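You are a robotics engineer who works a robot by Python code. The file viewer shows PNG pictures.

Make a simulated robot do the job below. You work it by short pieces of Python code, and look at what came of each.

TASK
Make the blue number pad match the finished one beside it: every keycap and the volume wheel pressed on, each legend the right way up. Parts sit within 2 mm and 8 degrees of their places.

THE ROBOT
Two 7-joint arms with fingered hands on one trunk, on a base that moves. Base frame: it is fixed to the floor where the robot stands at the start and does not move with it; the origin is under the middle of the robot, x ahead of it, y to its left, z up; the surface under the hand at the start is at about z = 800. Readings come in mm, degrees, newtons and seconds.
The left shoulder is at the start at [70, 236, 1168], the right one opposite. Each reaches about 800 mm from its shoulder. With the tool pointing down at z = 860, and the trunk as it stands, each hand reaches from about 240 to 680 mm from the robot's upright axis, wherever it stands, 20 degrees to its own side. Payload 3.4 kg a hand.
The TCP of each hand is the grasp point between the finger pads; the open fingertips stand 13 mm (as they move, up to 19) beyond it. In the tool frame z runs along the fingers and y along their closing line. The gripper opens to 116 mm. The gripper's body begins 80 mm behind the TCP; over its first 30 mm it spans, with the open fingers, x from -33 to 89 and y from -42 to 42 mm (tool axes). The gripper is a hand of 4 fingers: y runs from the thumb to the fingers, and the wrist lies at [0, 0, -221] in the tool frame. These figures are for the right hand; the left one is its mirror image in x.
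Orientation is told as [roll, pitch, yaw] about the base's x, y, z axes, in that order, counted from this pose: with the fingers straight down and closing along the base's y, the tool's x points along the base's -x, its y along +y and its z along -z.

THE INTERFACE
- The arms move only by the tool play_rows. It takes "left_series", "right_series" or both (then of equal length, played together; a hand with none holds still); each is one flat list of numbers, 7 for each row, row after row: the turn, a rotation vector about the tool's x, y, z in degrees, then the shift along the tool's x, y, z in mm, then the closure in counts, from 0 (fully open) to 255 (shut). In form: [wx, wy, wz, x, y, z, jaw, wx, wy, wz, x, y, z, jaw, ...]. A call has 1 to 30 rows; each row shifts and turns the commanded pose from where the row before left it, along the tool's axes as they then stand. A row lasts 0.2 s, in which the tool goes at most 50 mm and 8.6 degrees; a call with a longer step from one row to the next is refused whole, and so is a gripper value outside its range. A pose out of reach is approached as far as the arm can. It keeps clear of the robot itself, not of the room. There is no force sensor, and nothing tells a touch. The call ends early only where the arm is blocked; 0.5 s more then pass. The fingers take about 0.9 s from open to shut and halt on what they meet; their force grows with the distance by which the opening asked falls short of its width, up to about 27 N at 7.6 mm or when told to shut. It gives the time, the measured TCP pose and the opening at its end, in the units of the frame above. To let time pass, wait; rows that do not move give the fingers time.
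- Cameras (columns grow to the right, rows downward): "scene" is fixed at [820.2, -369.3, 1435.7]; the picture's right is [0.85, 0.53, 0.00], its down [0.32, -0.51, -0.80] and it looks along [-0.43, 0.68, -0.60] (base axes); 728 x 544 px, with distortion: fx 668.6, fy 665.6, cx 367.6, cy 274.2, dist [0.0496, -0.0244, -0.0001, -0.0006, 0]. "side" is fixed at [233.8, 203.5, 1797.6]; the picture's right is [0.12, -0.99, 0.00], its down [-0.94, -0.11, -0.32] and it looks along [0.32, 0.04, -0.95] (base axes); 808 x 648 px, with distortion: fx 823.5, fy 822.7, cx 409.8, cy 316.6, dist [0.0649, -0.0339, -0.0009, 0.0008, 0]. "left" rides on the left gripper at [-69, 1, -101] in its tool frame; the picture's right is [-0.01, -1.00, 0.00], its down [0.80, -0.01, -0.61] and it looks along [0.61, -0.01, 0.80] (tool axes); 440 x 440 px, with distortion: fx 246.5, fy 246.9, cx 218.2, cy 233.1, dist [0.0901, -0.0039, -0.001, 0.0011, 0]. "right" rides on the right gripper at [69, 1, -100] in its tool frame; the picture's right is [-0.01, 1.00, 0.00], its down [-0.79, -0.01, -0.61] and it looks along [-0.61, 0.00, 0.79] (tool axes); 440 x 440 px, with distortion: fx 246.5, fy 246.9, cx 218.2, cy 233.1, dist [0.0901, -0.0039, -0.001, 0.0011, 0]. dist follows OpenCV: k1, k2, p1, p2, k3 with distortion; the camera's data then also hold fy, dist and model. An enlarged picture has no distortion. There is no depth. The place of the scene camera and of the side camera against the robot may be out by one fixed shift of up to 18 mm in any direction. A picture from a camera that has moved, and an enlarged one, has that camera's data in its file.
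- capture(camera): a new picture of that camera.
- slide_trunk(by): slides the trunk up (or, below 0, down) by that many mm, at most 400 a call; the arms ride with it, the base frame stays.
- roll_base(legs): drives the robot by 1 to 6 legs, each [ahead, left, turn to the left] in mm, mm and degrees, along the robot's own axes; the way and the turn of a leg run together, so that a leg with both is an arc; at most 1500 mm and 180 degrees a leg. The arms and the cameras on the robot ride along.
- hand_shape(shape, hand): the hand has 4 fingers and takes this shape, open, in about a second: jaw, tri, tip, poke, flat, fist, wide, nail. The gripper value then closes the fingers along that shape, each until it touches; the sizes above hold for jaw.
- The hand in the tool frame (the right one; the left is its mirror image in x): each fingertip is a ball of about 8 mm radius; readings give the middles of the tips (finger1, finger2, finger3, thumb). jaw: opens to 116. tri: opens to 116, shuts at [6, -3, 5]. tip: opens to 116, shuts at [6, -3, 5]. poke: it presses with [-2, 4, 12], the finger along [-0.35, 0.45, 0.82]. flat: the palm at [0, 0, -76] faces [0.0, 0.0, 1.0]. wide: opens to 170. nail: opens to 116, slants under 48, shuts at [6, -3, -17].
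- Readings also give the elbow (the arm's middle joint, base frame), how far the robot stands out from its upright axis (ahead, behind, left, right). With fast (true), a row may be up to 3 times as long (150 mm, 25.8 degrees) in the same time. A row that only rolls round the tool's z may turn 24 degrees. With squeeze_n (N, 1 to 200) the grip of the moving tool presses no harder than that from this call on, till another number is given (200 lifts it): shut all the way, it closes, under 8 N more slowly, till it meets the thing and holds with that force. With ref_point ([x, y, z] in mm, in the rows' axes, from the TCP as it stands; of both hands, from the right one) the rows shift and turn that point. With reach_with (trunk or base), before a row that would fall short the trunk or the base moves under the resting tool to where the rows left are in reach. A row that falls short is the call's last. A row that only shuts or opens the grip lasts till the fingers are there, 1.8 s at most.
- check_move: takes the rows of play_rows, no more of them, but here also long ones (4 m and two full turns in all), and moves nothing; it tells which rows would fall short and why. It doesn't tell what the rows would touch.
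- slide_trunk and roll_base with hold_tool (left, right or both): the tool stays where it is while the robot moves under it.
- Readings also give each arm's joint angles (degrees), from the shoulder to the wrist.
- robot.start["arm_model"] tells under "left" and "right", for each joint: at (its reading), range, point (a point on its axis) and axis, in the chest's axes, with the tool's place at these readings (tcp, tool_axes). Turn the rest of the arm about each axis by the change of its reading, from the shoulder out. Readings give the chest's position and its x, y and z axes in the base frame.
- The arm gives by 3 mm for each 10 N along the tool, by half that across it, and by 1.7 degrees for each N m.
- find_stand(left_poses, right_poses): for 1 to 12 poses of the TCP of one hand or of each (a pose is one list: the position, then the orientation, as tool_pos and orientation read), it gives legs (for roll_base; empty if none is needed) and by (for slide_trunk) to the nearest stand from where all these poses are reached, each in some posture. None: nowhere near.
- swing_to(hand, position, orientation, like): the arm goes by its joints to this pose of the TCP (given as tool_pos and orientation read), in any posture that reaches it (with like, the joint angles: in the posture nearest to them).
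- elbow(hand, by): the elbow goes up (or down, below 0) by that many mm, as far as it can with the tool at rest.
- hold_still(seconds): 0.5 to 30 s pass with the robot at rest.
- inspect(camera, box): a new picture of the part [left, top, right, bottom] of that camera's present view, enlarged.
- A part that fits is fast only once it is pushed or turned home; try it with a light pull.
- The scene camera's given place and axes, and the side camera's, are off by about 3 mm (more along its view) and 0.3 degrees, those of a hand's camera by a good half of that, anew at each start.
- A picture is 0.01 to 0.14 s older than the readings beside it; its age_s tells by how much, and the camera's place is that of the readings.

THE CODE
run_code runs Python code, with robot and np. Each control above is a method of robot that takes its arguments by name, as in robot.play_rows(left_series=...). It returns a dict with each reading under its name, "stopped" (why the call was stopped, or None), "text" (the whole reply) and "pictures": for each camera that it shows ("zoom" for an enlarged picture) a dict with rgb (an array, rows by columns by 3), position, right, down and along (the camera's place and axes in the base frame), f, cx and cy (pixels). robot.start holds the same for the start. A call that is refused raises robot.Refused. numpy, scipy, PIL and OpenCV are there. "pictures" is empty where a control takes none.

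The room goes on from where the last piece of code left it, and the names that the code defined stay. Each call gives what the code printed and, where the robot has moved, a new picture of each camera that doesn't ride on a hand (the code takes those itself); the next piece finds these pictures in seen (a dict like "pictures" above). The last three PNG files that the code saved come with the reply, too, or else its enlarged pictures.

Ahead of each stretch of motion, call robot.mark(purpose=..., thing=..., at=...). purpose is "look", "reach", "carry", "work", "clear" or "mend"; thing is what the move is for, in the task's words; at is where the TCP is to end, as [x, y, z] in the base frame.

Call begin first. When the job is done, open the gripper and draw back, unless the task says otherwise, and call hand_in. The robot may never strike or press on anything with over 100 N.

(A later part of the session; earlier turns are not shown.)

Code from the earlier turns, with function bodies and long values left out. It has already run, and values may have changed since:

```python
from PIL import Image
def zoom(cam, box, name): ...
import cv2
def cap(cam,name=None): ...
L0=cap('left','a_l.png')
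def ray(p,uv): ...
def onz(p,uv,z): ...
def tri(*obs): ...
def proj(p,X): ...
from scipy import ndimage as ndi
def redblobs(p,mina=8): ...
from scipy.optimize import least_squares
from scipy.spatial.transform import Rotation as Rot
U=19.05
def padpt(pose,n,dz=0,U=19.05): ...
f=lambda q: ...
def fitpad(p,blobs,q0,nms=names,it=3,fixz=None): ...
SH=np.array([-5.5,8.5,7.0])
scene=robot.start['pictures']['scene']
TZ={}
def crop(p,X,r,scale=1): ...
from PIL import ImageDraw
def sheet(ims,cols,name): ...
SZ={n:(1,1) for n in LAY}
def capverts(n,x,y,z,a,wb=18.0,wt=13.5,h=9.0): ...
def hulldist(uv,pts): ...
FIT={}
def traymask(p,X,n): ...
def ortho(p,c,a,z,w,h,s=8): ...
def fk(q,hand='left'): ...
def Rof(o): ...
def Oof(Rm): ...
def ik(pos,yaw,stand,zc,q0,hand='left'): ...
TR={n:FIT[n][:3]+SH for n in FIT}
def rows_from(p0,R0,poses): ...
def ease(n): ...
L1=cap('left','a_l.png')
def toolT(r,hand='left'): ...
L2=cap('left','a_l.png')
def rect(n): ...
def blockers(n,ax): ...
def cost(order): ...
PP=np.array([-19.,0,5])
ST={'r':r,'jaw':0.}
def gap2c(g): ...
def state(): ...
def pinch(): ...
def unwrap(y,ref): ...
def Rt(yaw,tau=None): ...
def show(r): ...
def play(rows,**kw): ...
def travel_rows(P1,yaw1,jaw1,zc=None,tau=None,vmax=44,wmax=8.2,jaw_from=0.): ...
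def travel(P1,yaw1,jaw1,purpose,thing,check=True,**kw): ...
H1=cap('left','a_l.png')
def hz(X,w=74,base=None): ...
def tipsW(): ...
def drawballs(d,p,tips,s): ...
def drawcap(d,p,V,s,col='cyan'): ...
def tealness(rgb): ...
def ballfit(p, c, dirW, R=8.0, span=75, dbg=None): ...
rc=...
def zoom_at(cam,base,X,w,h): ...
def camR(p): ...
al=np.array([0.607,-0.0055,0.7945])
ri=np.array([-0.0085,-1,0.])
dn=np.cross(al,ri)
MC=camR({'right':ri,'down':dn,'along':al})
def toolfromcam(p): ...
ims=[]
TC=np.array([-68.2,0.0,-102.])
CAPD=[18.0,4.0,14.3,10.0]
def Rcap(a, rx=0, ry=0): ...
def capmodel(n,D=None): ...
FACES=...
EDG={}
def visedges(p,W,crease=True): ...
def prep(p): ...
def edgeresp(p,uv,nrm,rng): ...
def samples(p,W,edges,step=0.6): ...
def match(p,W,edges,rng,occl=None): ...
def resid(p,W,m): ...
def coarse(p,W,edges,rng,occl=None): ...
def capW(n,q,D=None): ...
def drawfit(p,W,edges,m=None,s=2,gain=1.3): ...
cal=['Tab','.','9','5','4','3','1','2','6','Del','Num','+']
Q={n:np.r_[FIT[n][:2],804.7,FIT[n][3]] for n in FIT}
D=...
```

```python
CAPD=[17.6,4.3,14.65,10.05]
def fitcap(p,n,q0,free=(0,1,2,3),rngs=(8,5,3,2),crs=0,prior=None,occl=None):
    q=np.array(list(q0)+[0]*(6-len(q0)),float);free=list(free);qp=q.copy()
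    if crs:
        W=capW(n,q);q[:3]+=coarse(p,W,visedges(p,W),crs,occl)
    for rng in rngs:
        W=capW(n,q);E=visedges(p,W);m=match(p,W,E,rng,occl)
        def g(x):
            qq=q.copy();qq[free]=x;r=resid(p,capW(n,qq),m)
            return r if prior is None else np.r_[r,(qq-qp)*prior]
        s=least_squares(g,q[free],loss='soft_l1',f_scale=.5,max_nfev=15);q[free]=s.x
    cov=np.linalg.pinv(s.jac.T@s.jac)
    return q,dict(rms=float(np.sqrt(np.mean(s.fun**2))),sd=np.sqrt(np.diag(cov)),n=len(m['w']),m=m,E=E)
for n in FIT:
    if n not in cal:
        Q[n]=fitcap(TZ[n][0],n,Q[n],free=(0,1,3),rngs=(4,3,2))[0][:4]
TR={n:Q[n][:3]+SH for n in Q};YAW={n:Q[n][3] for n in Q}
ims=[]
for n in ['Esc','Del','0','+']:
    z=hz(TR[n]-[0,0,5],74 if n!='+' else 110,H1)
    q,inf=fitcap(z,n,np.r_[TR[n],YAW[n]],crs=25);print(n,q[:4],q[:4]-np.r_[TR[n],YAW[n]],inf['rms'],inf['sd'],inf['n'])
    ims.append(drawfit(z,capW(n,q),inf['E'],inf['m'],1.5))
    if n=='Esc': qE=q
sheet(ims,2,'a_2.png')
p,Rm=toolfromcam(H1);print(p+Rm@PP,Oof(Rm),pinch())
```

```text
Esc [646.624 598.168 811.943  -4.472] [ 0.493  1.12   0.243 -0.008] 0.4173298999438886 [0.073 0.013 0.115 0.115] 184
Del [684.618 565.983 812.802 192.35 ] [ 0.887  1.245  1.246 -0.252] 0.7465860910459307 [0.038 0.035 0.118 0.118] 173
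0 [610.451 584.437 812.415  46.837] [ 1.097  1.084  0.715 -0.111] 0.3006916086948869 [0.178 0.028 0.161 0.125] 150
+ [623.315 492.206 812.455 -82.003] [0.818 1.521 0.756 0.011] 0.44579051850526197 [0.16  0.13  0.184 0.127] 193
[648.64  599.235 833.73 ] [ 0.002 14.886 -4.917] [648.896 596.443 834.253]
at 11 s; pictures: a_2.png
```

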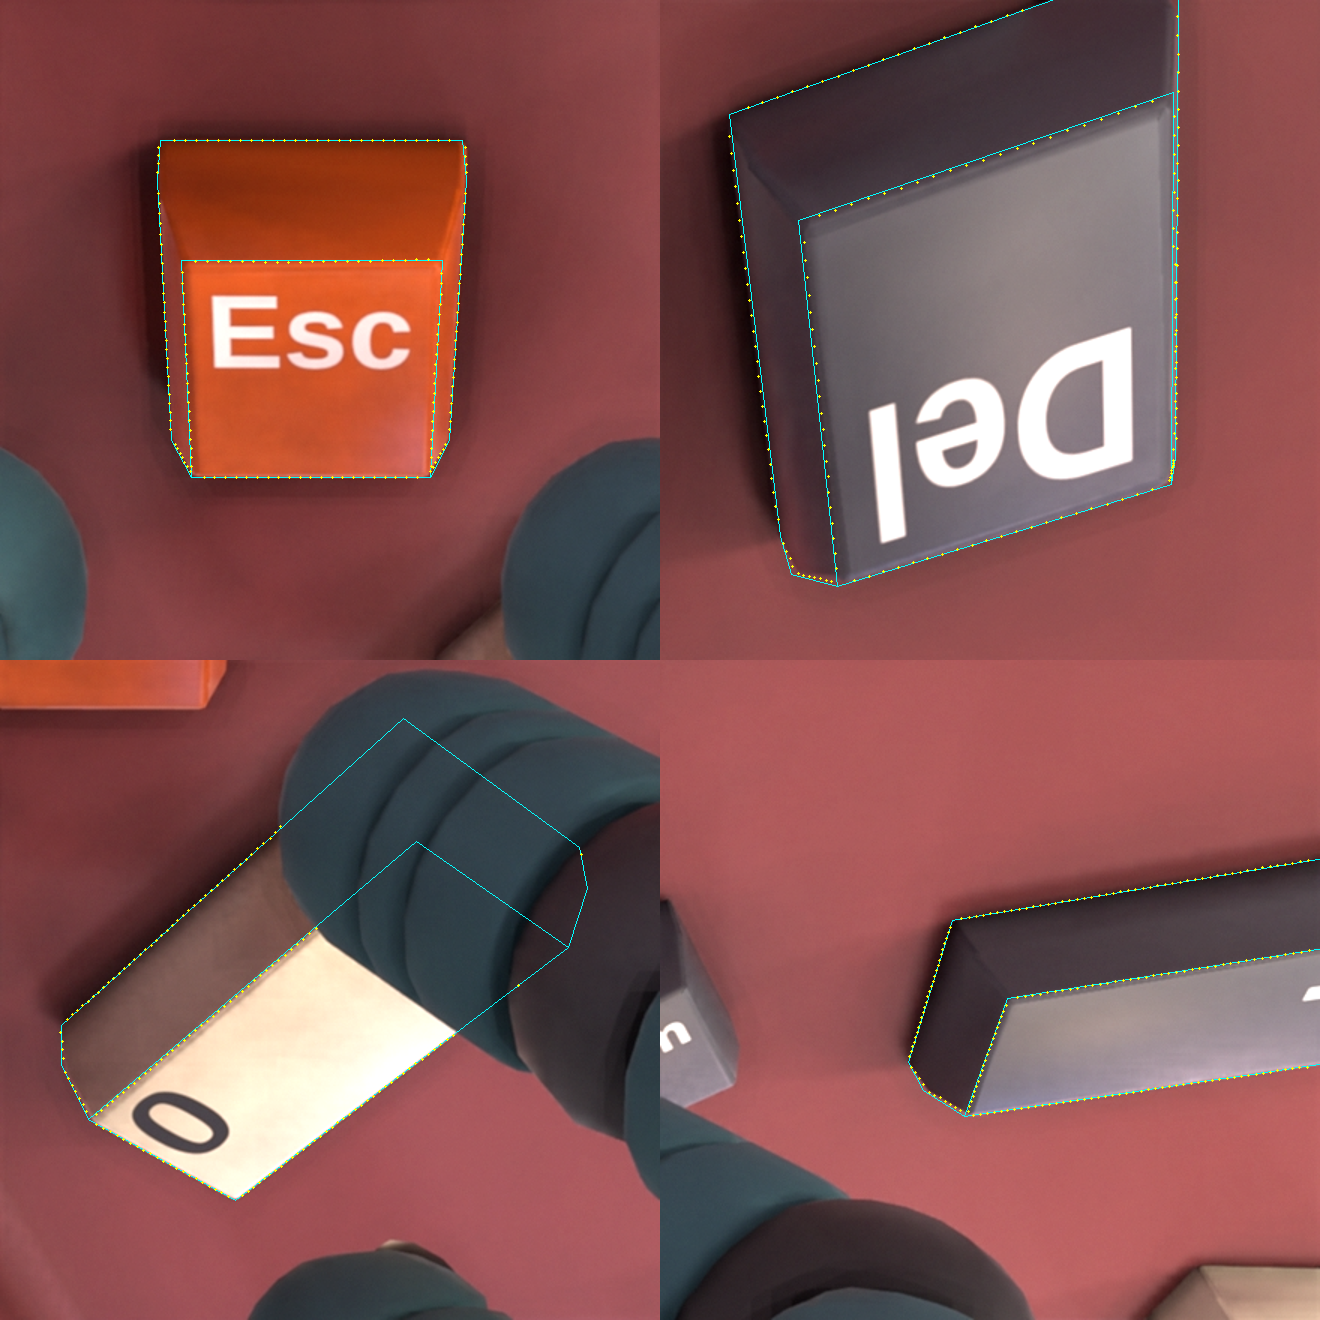

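```python
def sync(p=None):
    p=p or cap('left');ST['pic']=p;ST['T']=toolfromcam(p);return p
def state(): return ST['T']
def play(rows,**kw):
    r=robot.play_rows(left_series=rows,**kw);ST['r']=r;ST['jaw']=rows[-1];ST['yaw']=unwrap(r['left_orientation'][2],ST['yaw']);sync();show(r);return r
def show(r):
    p,Rm=state();print('t',r['time_s'],'pinch',pinch().round(2),'read',(np.array(r['left_tool_pos'])+Rof(r['left_orientation'])@PP).round(1),'ori',Oof(Rm).round(2),'gap',r['left_finger_gap'],'q',np.round(r['left_joint angles']).astype(int),r['stopped'] or '')
def steps(seq):
    # seq: list of (world shift of the pinch, yaw change, jaw)
    p,Rm=state();P=p+Rm@PP;Rn=Rm;poses=[]
    for d,dy,j in seq:
        P=P+np.array(d,float);Rn=Rot.from_euler('z',dy,degrees=True).as_matrix()@Rn;poses.append((P-Rn@PP,Rn,ST['jaw'] if j is None else j))
    return rows_from(p,Rm,poses)
def tcp_after(d): return [float(v) for v in state()[0]+d]
sync(H1)
tgt=np.array([646.9,598.2,812.3+3]);d=tgt-pinch();print(d)
robot.mark(purpose='reach',thing='Esc keycap',at=tcp_after(d))
r=play(steps([([d[0]*.7,d[1]*.7,d[2]*.45],.3,None),([d[0]*.3,d[1]*.3,d[2]*.4],.1,None),([0,0,d[2]*.15],0,None)]))
def balls(z,gap=None):
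    p,Rm=state();g=(ST['r']['left_finger_gap'] if gap is None else gap)/2+8;out=[]
    for sg in (1,-1):
        c,pts,res=ballfit(z,p+Rm@np.array([-19,sg*g,5]),Rm@np.array([0,-sg*.5,.87]));out.append(Rm.T@(c-p))
    return np.array(out)
z=hz(pinch()-[0,0,6],110,ST['pic']);q,inf=fitcap(z,'Esc',qE,crs=15);print(q,inf['rms'],'pinch-cap',pinch()-q[:3]);print(balls(z))
drawfit(z,capW('Esc',q),inf['E'],inf['m'],2).save('a_1.png')
zs=zoom_at('scene',scene,pinch()-SH,60,45);Image.fromarray(zs['rgb']).save('a_2.png')
```

```text
[ -1.74   -1.035 -18.43 ]
t 11.9 pinch [645.54 596.86 815.75] read [646.  597.3 814.4] ori [ 0.08 15.05 -4.42] gap 21.6 q [ 25  84 -41  75 -92  88 -91] 
[645.869 596.622 813.124  -4.503   0.      0.   ] 0.320444664308225 pinch-cap [-0.331  0.234  2.622]
[[-18.834  18.57    4.963]
 [-18.892 -18.926   4.928]]
at 12 s; pictures: scene, side, a_1.png, a_2.png
```

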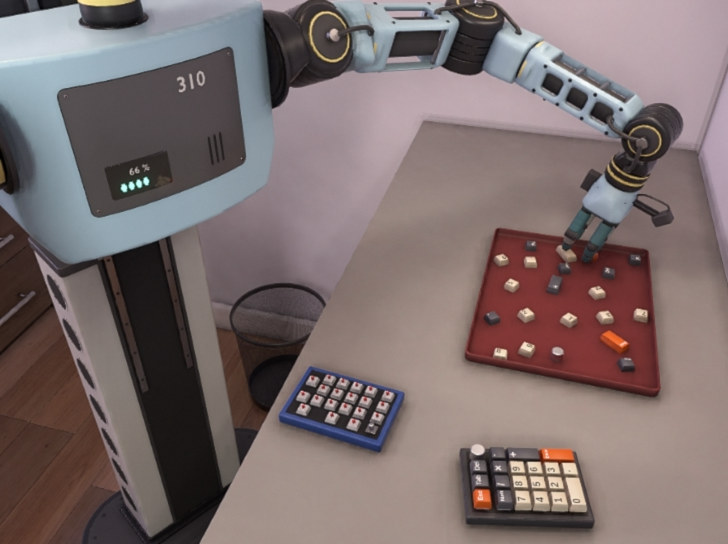

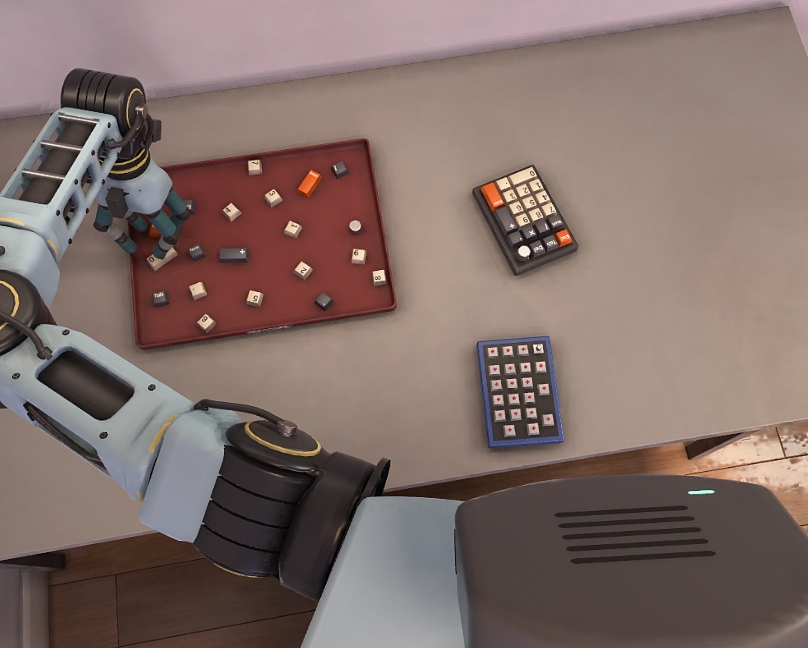

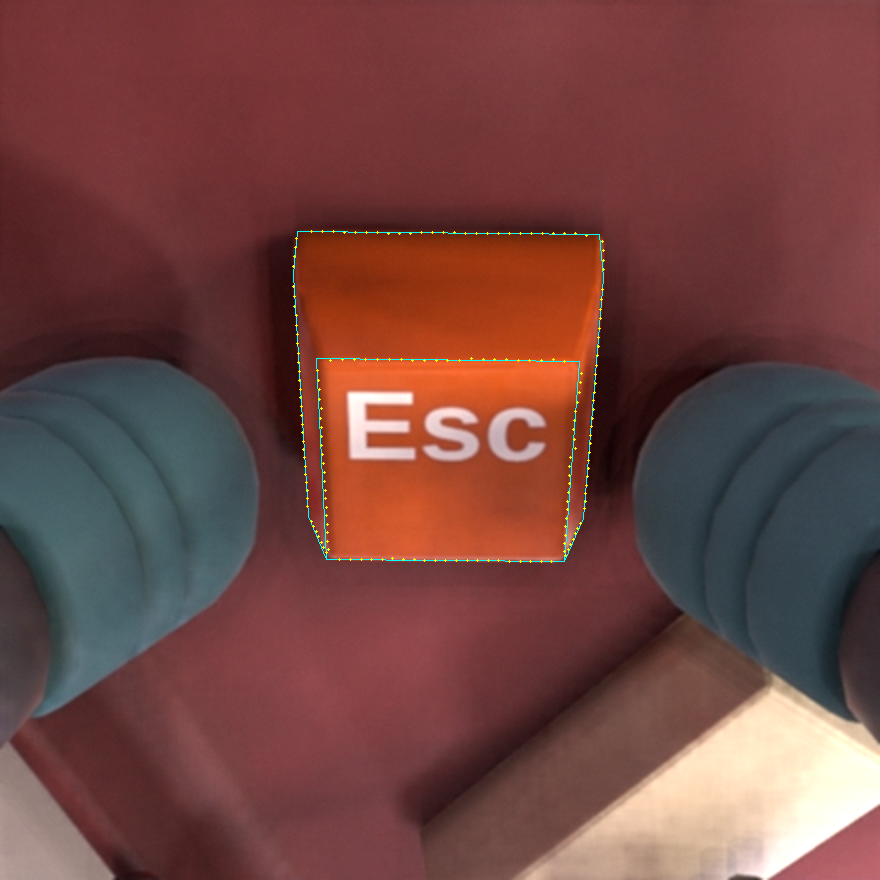

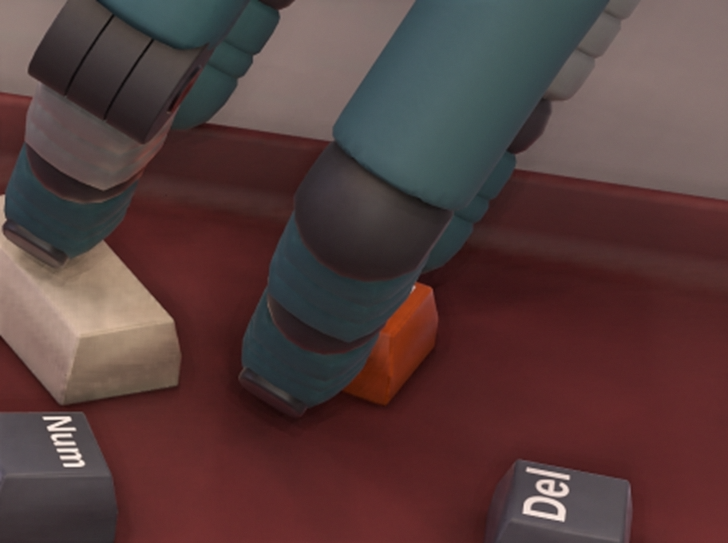

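```python
r=play(steps([([0,0,0],0,255)]),squeeze_n=5)
print(r['left_fingertips'])
z=hz(pinch()-[0,0,6],80,ST['pic']);q1,inf=fitcap(z,'Esc',q,crs=10,free=range(6));print(q1,inf['rms'],inf['sd'],'pinch-cap',pinch()-q1[:3]);print(balls(z))
drawfit(z,capW('Esc',q1),inf['E'],inf['m'],2).save('a_1.png')
```

```text
t 13.2 pinch [645.66 596.56 816.03] read [646.2 597.  814.6] ori [ 0.09 15.03 -4.41] gap 8.2 q [ 25  84 -41  75 -92  88 -91] 
[[-18.7, 13.8, 3.9], [18.9, 6.4, 5.6], [18.3, -7.4, 5.1], [-18.8, -13.0, 3.9]]
[646.064 596.505 813.481  -4.338   0.36   -0.31 ] 0.31998538012416944 [0.086 0.04  0.118 0.327 0.487 0.358] pinch-cap [-0.4    0.053  2.544]
[[-18.866  13.903   4.719]
 [-18.838 -13.881   4.709]]
at 13 s; pictures: scene, side, a_1.png
```

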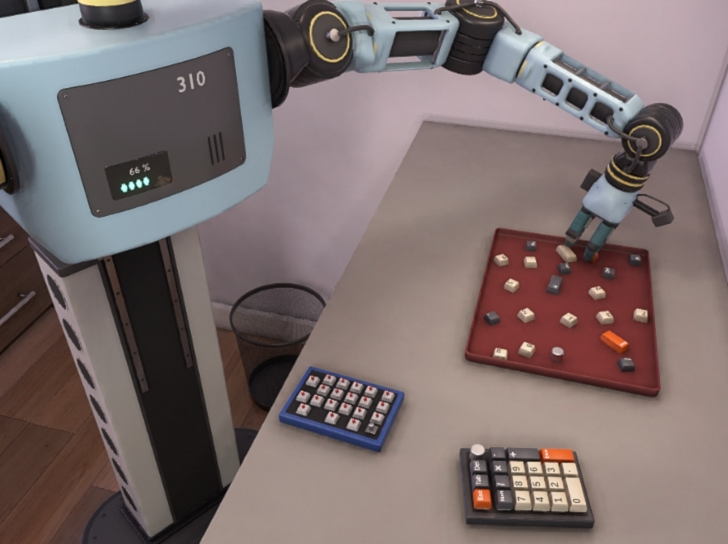

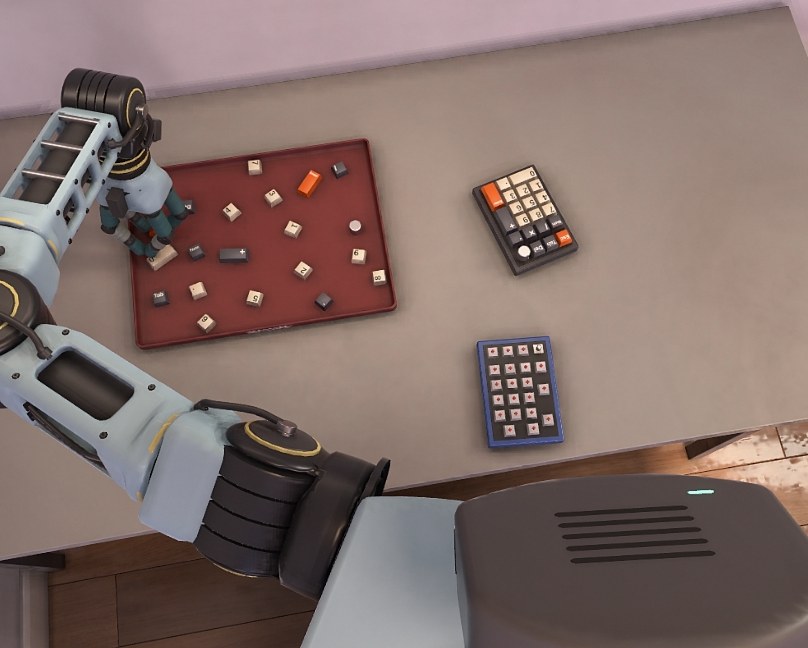

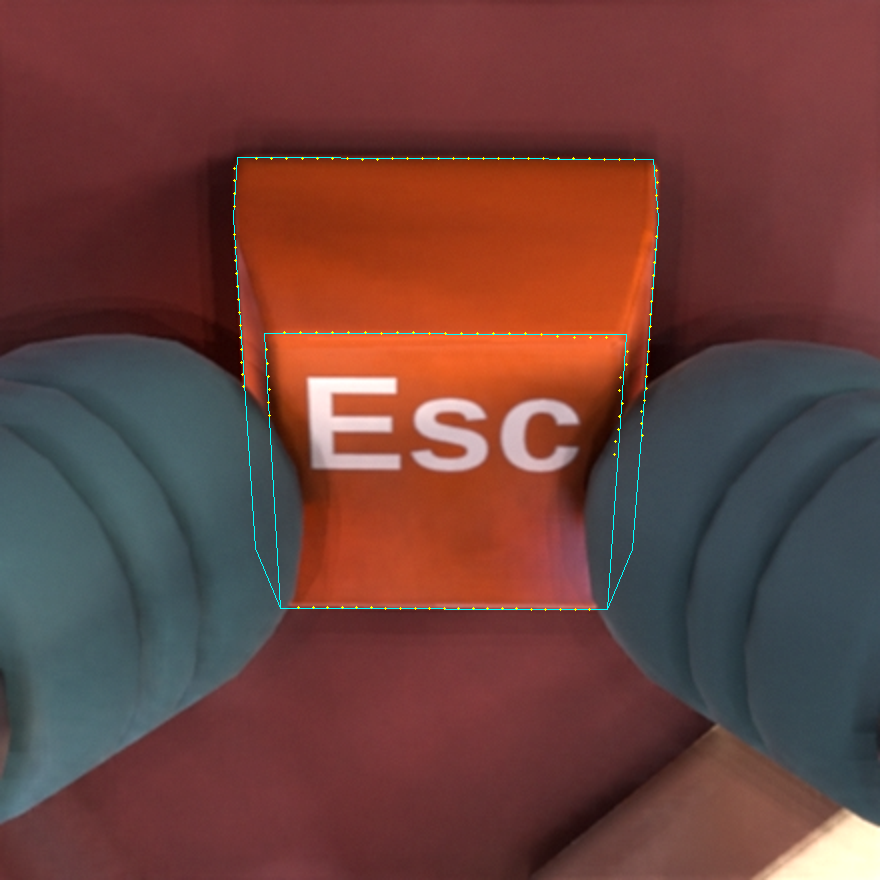

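```python
def intool(q):
    p,Rm=state();return Rm.T@(np.array(q[:3])-p),Rm.T@Rcap(*q[3:6])
def fromtool(h):
    p,Rm=state();e=Rot.from_matrix(Rm@h[1]).as_euler('ZYX',degrees=True);return np.r_[p+Rm@h[0],e[0],e[2],e[1]]
h1=intool(q1)
robot.mark(purpose='carry',thing='Esc keycap',at=tcp_after([0,0,18]))
r=play(steps([([0,0,6],0,None),([0,0,12],0,None)]))
z=hz(pinch()-[0,0,6],80,ST['pic']);q2,inf=fitcap(z,'Esc',fromtool(h1),crs=10,free=range(6));print(q2,inf['rms'],inf['sd'],'pinch-cap',pinch()-q2[:3]);print(balls(z),r['left_fingertips'])
h2=intool(q2);print(h1[0],h2[0])
drawfit(z,capW('Esc',q2),inf['E'],inf['m'],2).save('a_1.png')
zs=zoom_at('scene',scene,pinch()-SH,60,45);Image.fromarray(zs['rgb']).save('a_2.png')
```

```text
t 14.2 pinch [645.74 598.15 832.16] read [645.6 597.1 833.5] ori [ 0.07 14.99 -4.45] gap 8.2 q [ 25  86 -40  77 -90  89 -90] 
[645.819 598.04  828.54   -5.033   0.628  -1.861] 0.5518772042341324 [0.103 0.043 0.147 0.394 0.58  0.45 ] pinch-cap [-0.079  0.112  3.623]
[[-18.712  12.615   4.808]
 [-18.699 -12.881   4.77 ]] [[-18.6, 12.9, 4.2], [19.4, 5.8, 4.0], [18.8, -5.7, 4.1], [-18.8, -13.0, 3.9]]
[-20.049  -0.025   7.353] [-20.021  -0.11    8.477]
at 14 s; pictures: scene, side, a_1.png, a_2.png
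```

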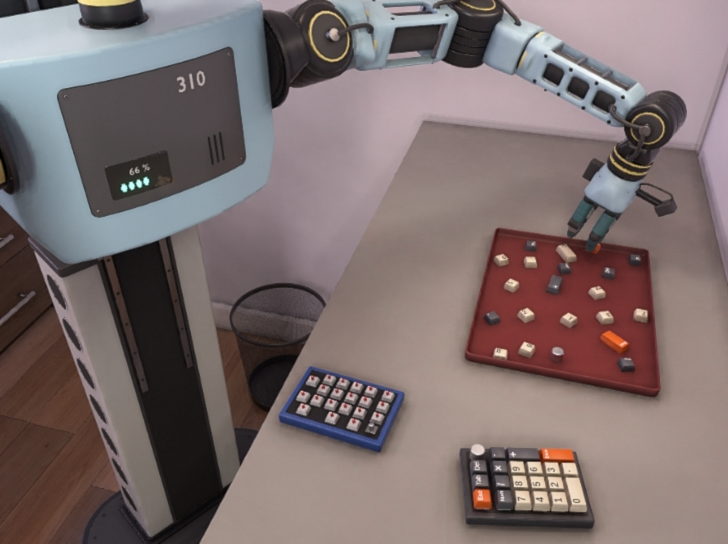

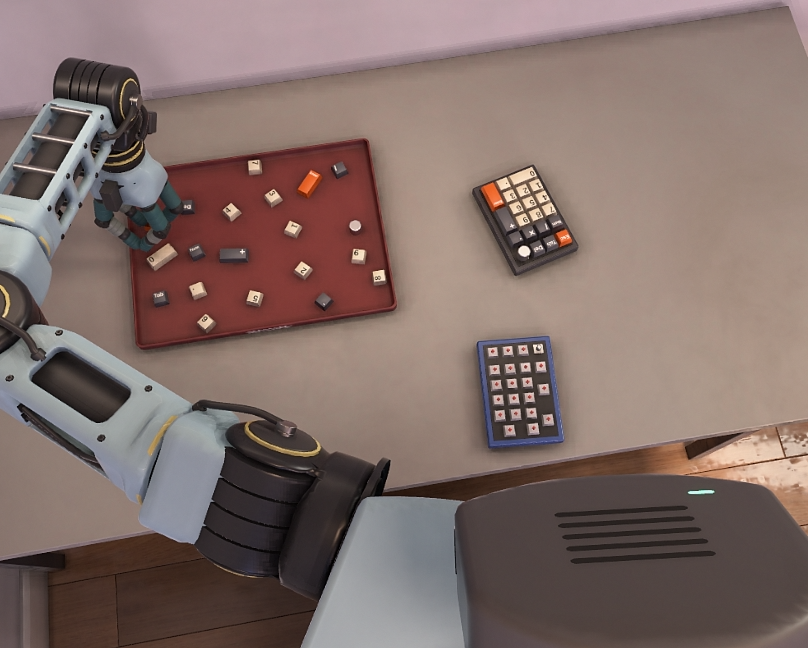

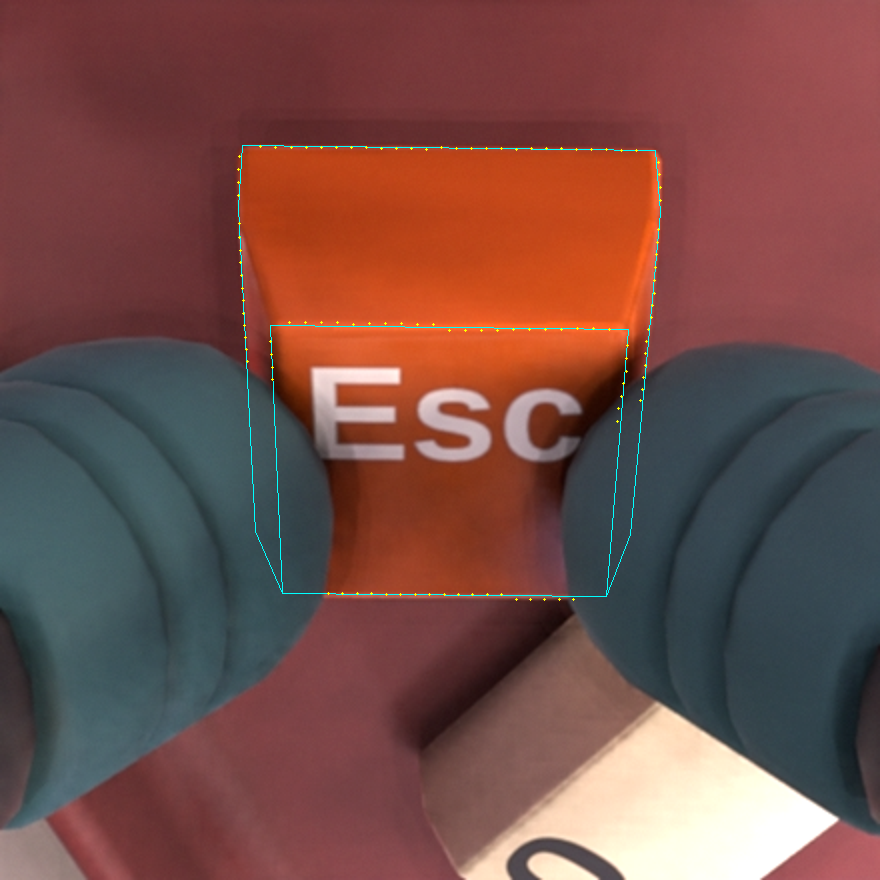

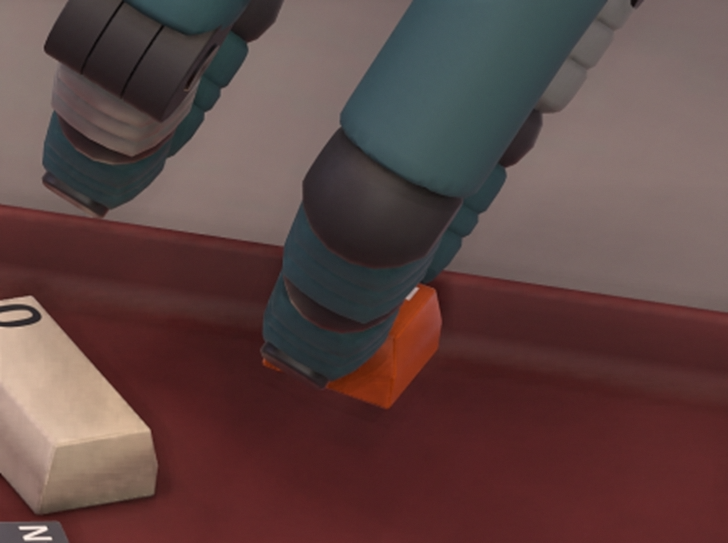

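```python
r=robot.hold_still(seconds=1.0);ST['r']=r;sync();show(r)
z=hz(pinch()-[0,0,6],80,ST['pic']);q3,inf=fitcap(z,'Esc',fromtool(h2),crs=10,free=range(6));print(q3,inf['rms'],inf['sd'],'pinch-cap',pinch()-q3[:3]);print(balls(z),r['left_fingertips'])
h3=intool(q3);print(h2[0],h3[0])
drawfit(z,capW('Esc',q3),inf['E'],inf['m'],2).save('a_1.png')
```

```text
t 15.2 pinch [645.71 597.65 832.19] read [645.6 596.6 833.6] ori [ 0.06 15.01 -4.45] gap 8.2 q [ 25  86 -40  77 -90  89 -90] 
[645.754 597.522 828.606  -5.075   0.817  -2.639] 0.5524148972732145 [0.098 0.042 0.142 0.426 0.604 0.388] pinch-cap [-0.046  0.13   3.583]
[[-18.7    12.615   4.802]
 [-18.708 -12.885   4.773]] [[-18.6, 12.9, 4.2], [19.4, 5.8, 4.0], [18.8, -5.7, 4.1], [-18.8, -13.0, 3.9]]
[-20.021  -0.11    8.477] [-19.982  -0.129   8.446]
at 15 s; pictures: scene, side, a_1.png
```

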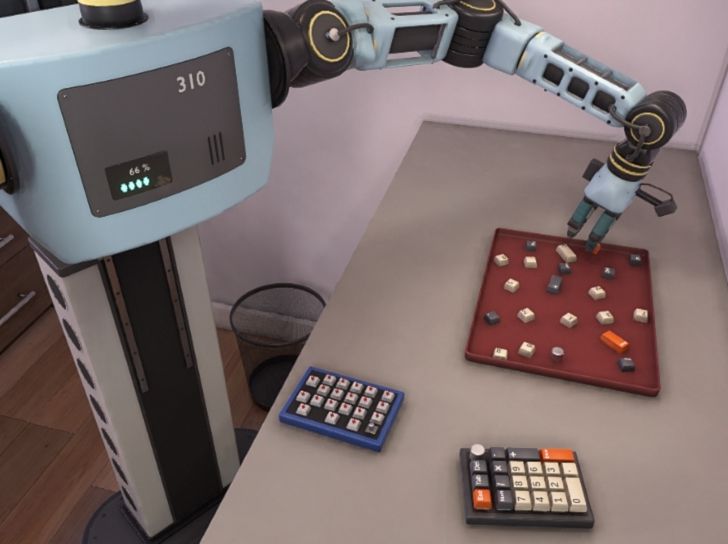

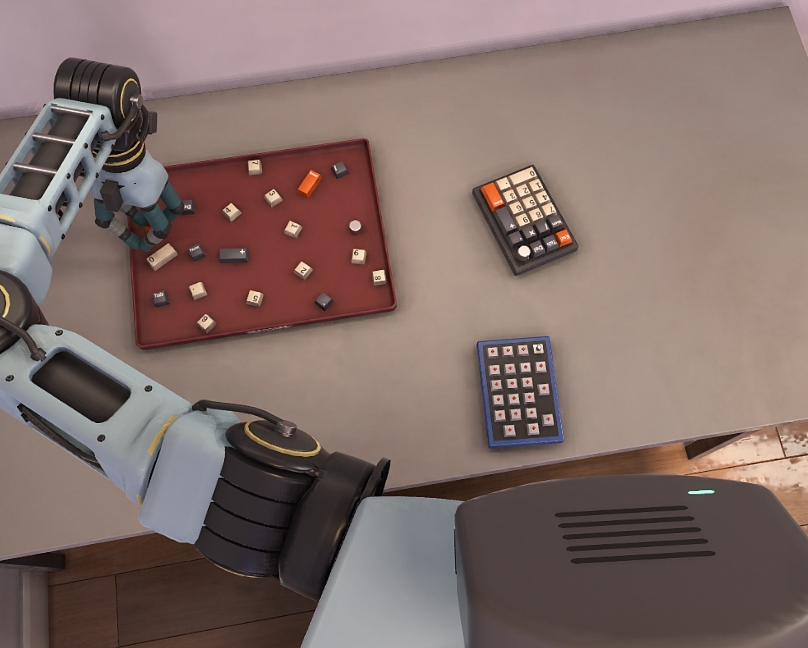

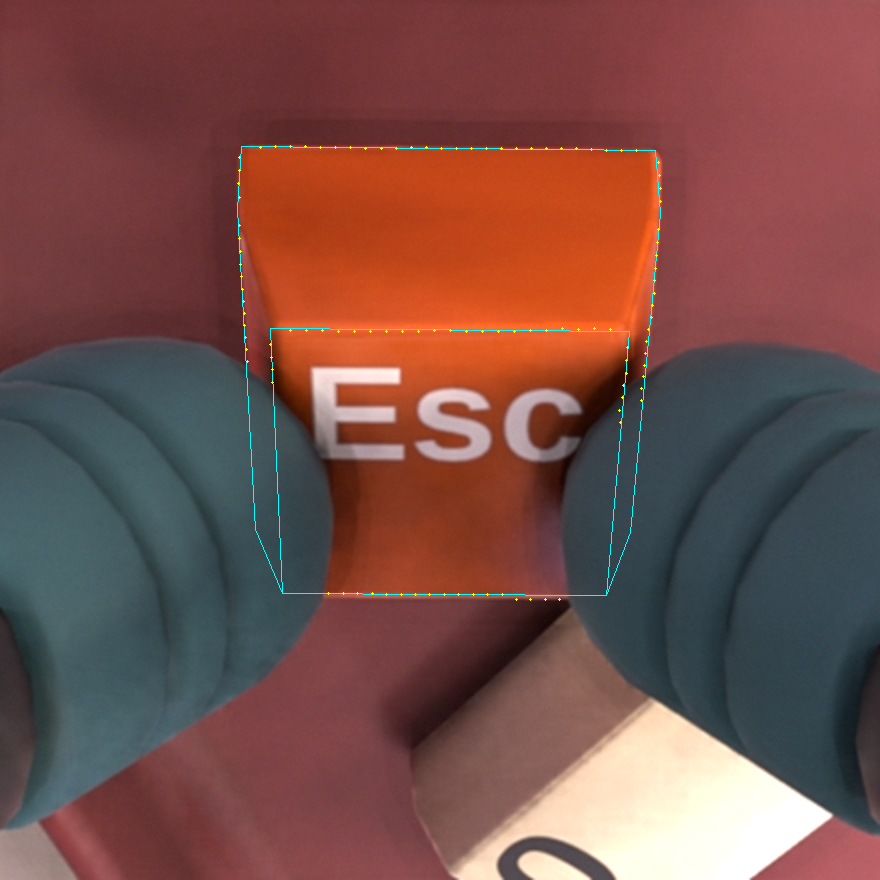

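```python
PAD=np.array([482.2,105.7,823.2,11.2])   # z: stem tops
P1=padpt(PAD,'Esc',26)
r=travel(P1,11.2,255,'carry','Esc keycap',zc=885)
Image.fromarray(ST['pic']['rgb']).resize((880,880),Image.LANCZOS).save('a_0.png')
z=hz(pinch()-[0,0,6],80,ST['pic']);q3,inf=fitcap(z,'Esc',fromtool(h3),crs=10,free=range(6));print(q3,inf['rms'],inf['sd'],'pinch-cap',pinch()-q3[:3]);print(balls(z),r['left_fingertips'])
print(h3[0],intool(q3)[0])
z2=hz(pinch()-[0,0,16],160,ST['pic']);Image.fromarray(z2['rgb']).resize((1100,1100),Image.BICUBIC).save('a_1.png')
zs=zoom_at('scene',scene,pinch()-SH-[0,0,15],100,75);Image.fromarray(zs['rgb']).save('a_2.png')
```

```text
t 19.0 pinch [528.97 143.91 851.94] read [529.3 142.1 851.1] ori [-0.04 14.89 11.47] gap 0.3 q [  49   42  -64  118 -102   99    6] 
[532.823 144.349 854.978  11.596   5.052   2.298] 0.32413449653590254 [0.356 0.122 0.497 1.046 1.489 0.803] pinch-cap [-3.856 -0.444 -3.039]
[[-18.807   6.922   4.997]
 [-18.694  -6.881   4.948]] [[-19.0, 5.7, 4.0], [19.1, 5.6, 5.5], [19.1, -5.9, 5.4], [-19.1, -6.6, 4.3]]
[-19.982  -0.129   8.446] [-21.956  -0.335   1.069]
at 19 s; pictures: scene, side, a_0.png, a_1.png, a_2.png
```

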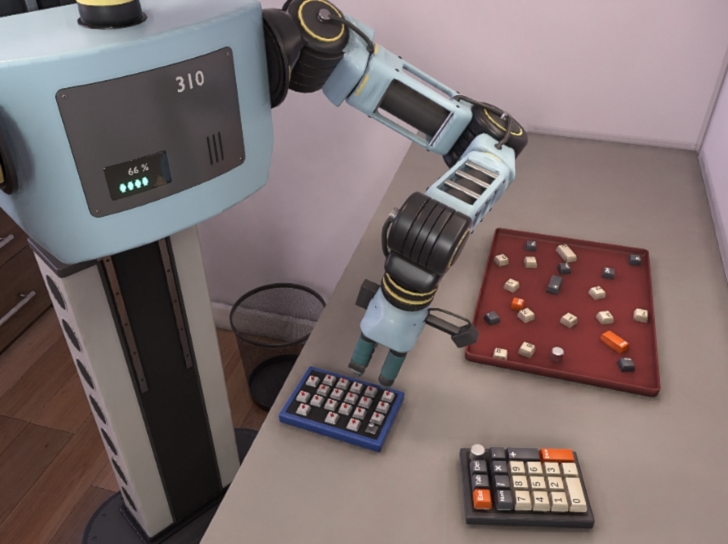

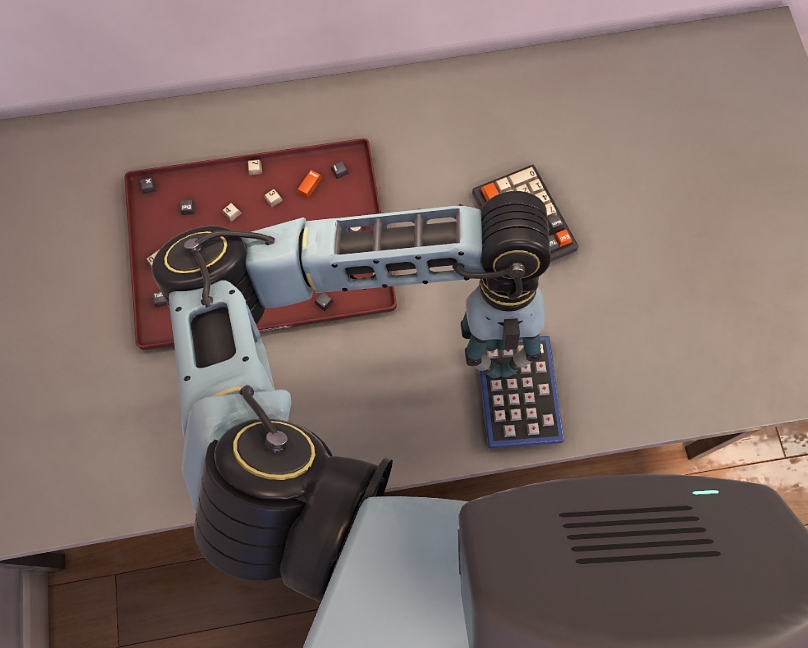

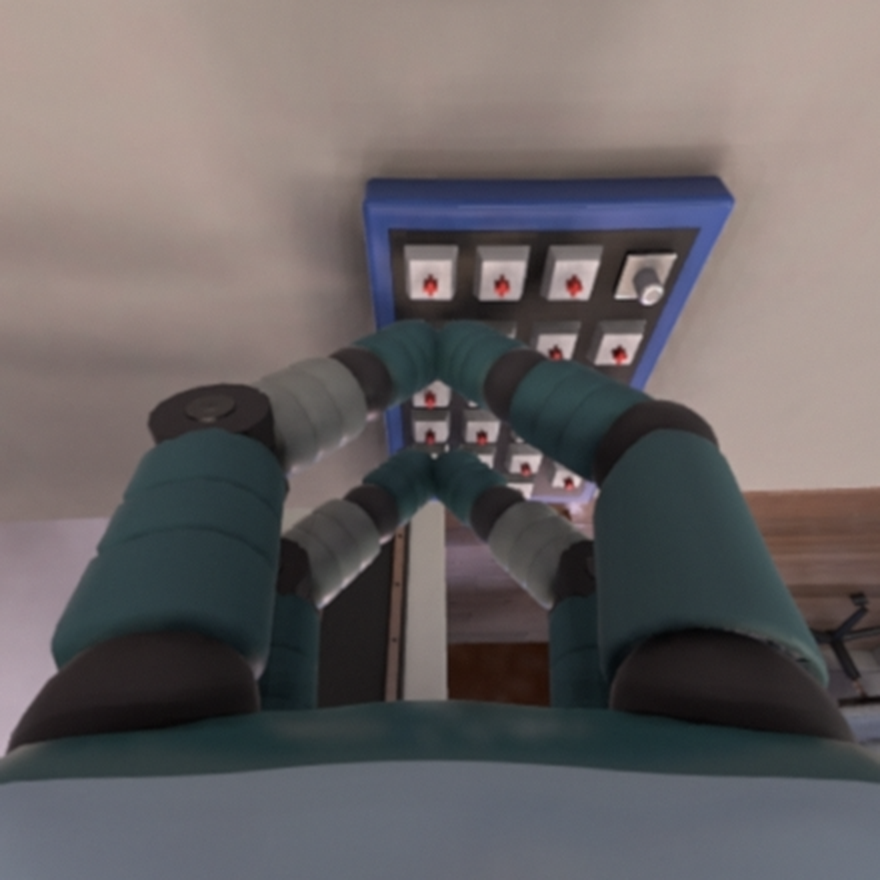

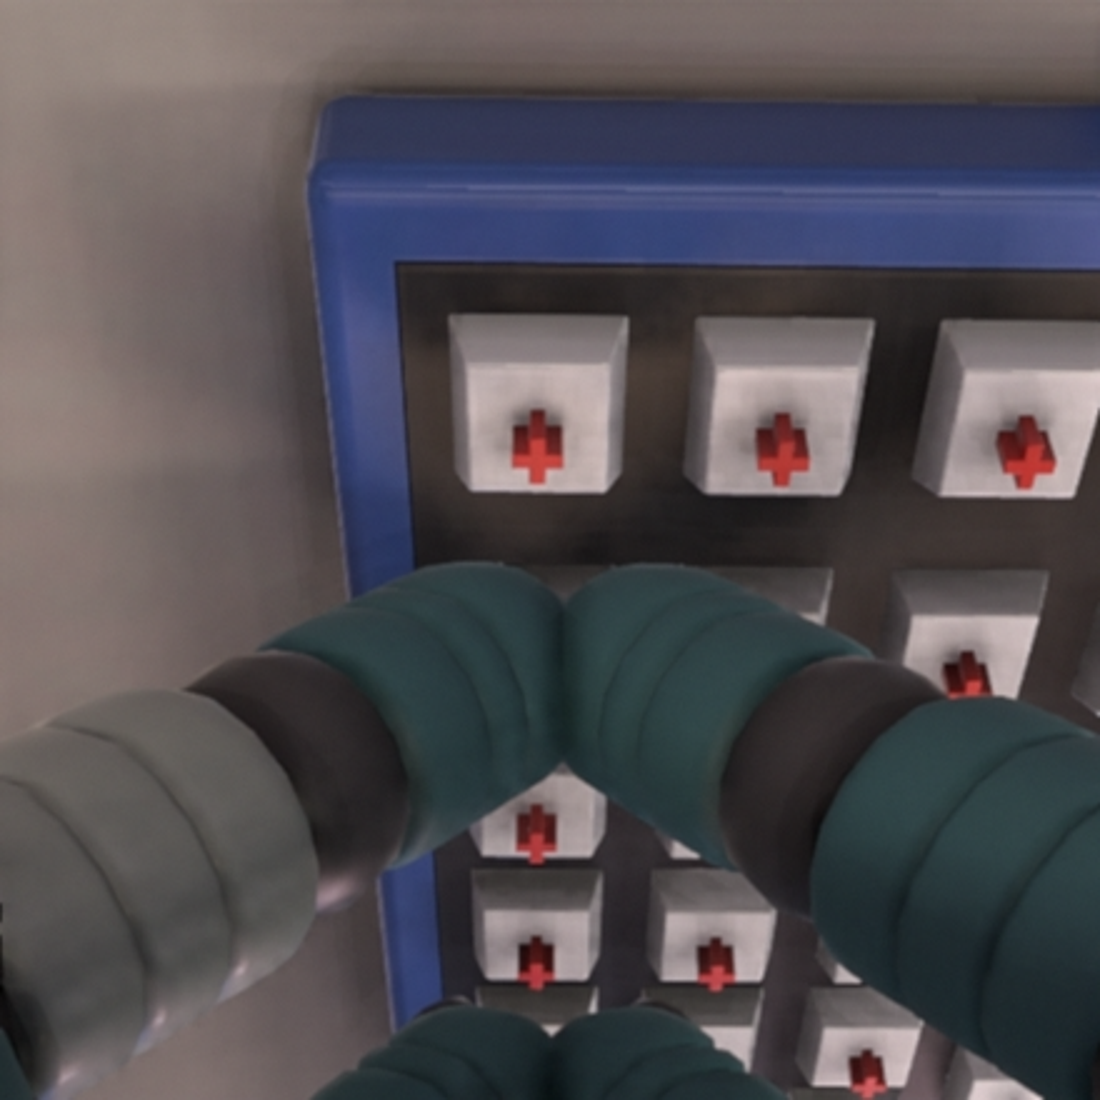

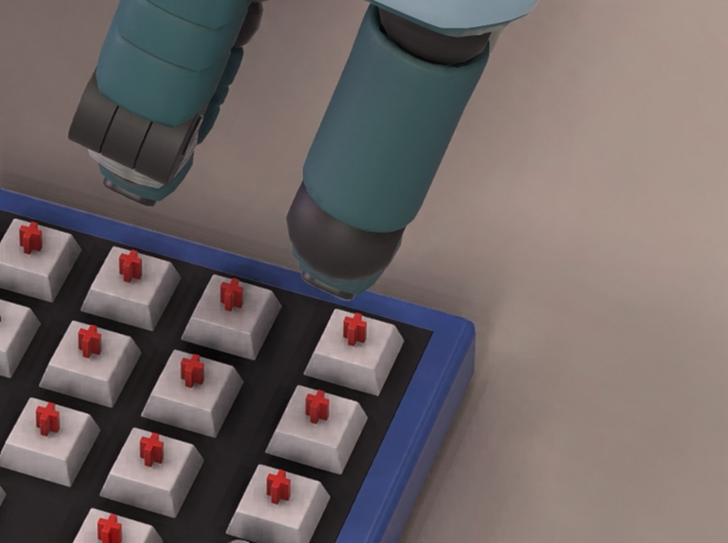

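```python
Xe=onz(scene,(517,303),802);print(Xe+SH)
ze=zoom_at('scene',scene,Xe,92,68);Image.fromarray(ze['rgb']).save('a_0.png')
zt=robot.inspect(camera='scene',box=[455,220,675,400])['pictures']['zoom'];Image.fromarray(zt['rgb']).save('a_1.png')
PH=ST['pic'];PZ=[hz(padpt(PAD,(u,v),-3),74,PH) for u,v in ((.5,5.2),(2.3,5.0),(.5,2))]
sheet([Image.fromarray(z['rgb']).resize((660,660),Image.BICUBIC) for z in PZ],2,'a_2.png')
```

```text
[591.259 413.886 809.   ]
at 19 s; pictures: a_0.png, a_1.png, a_2.png
```

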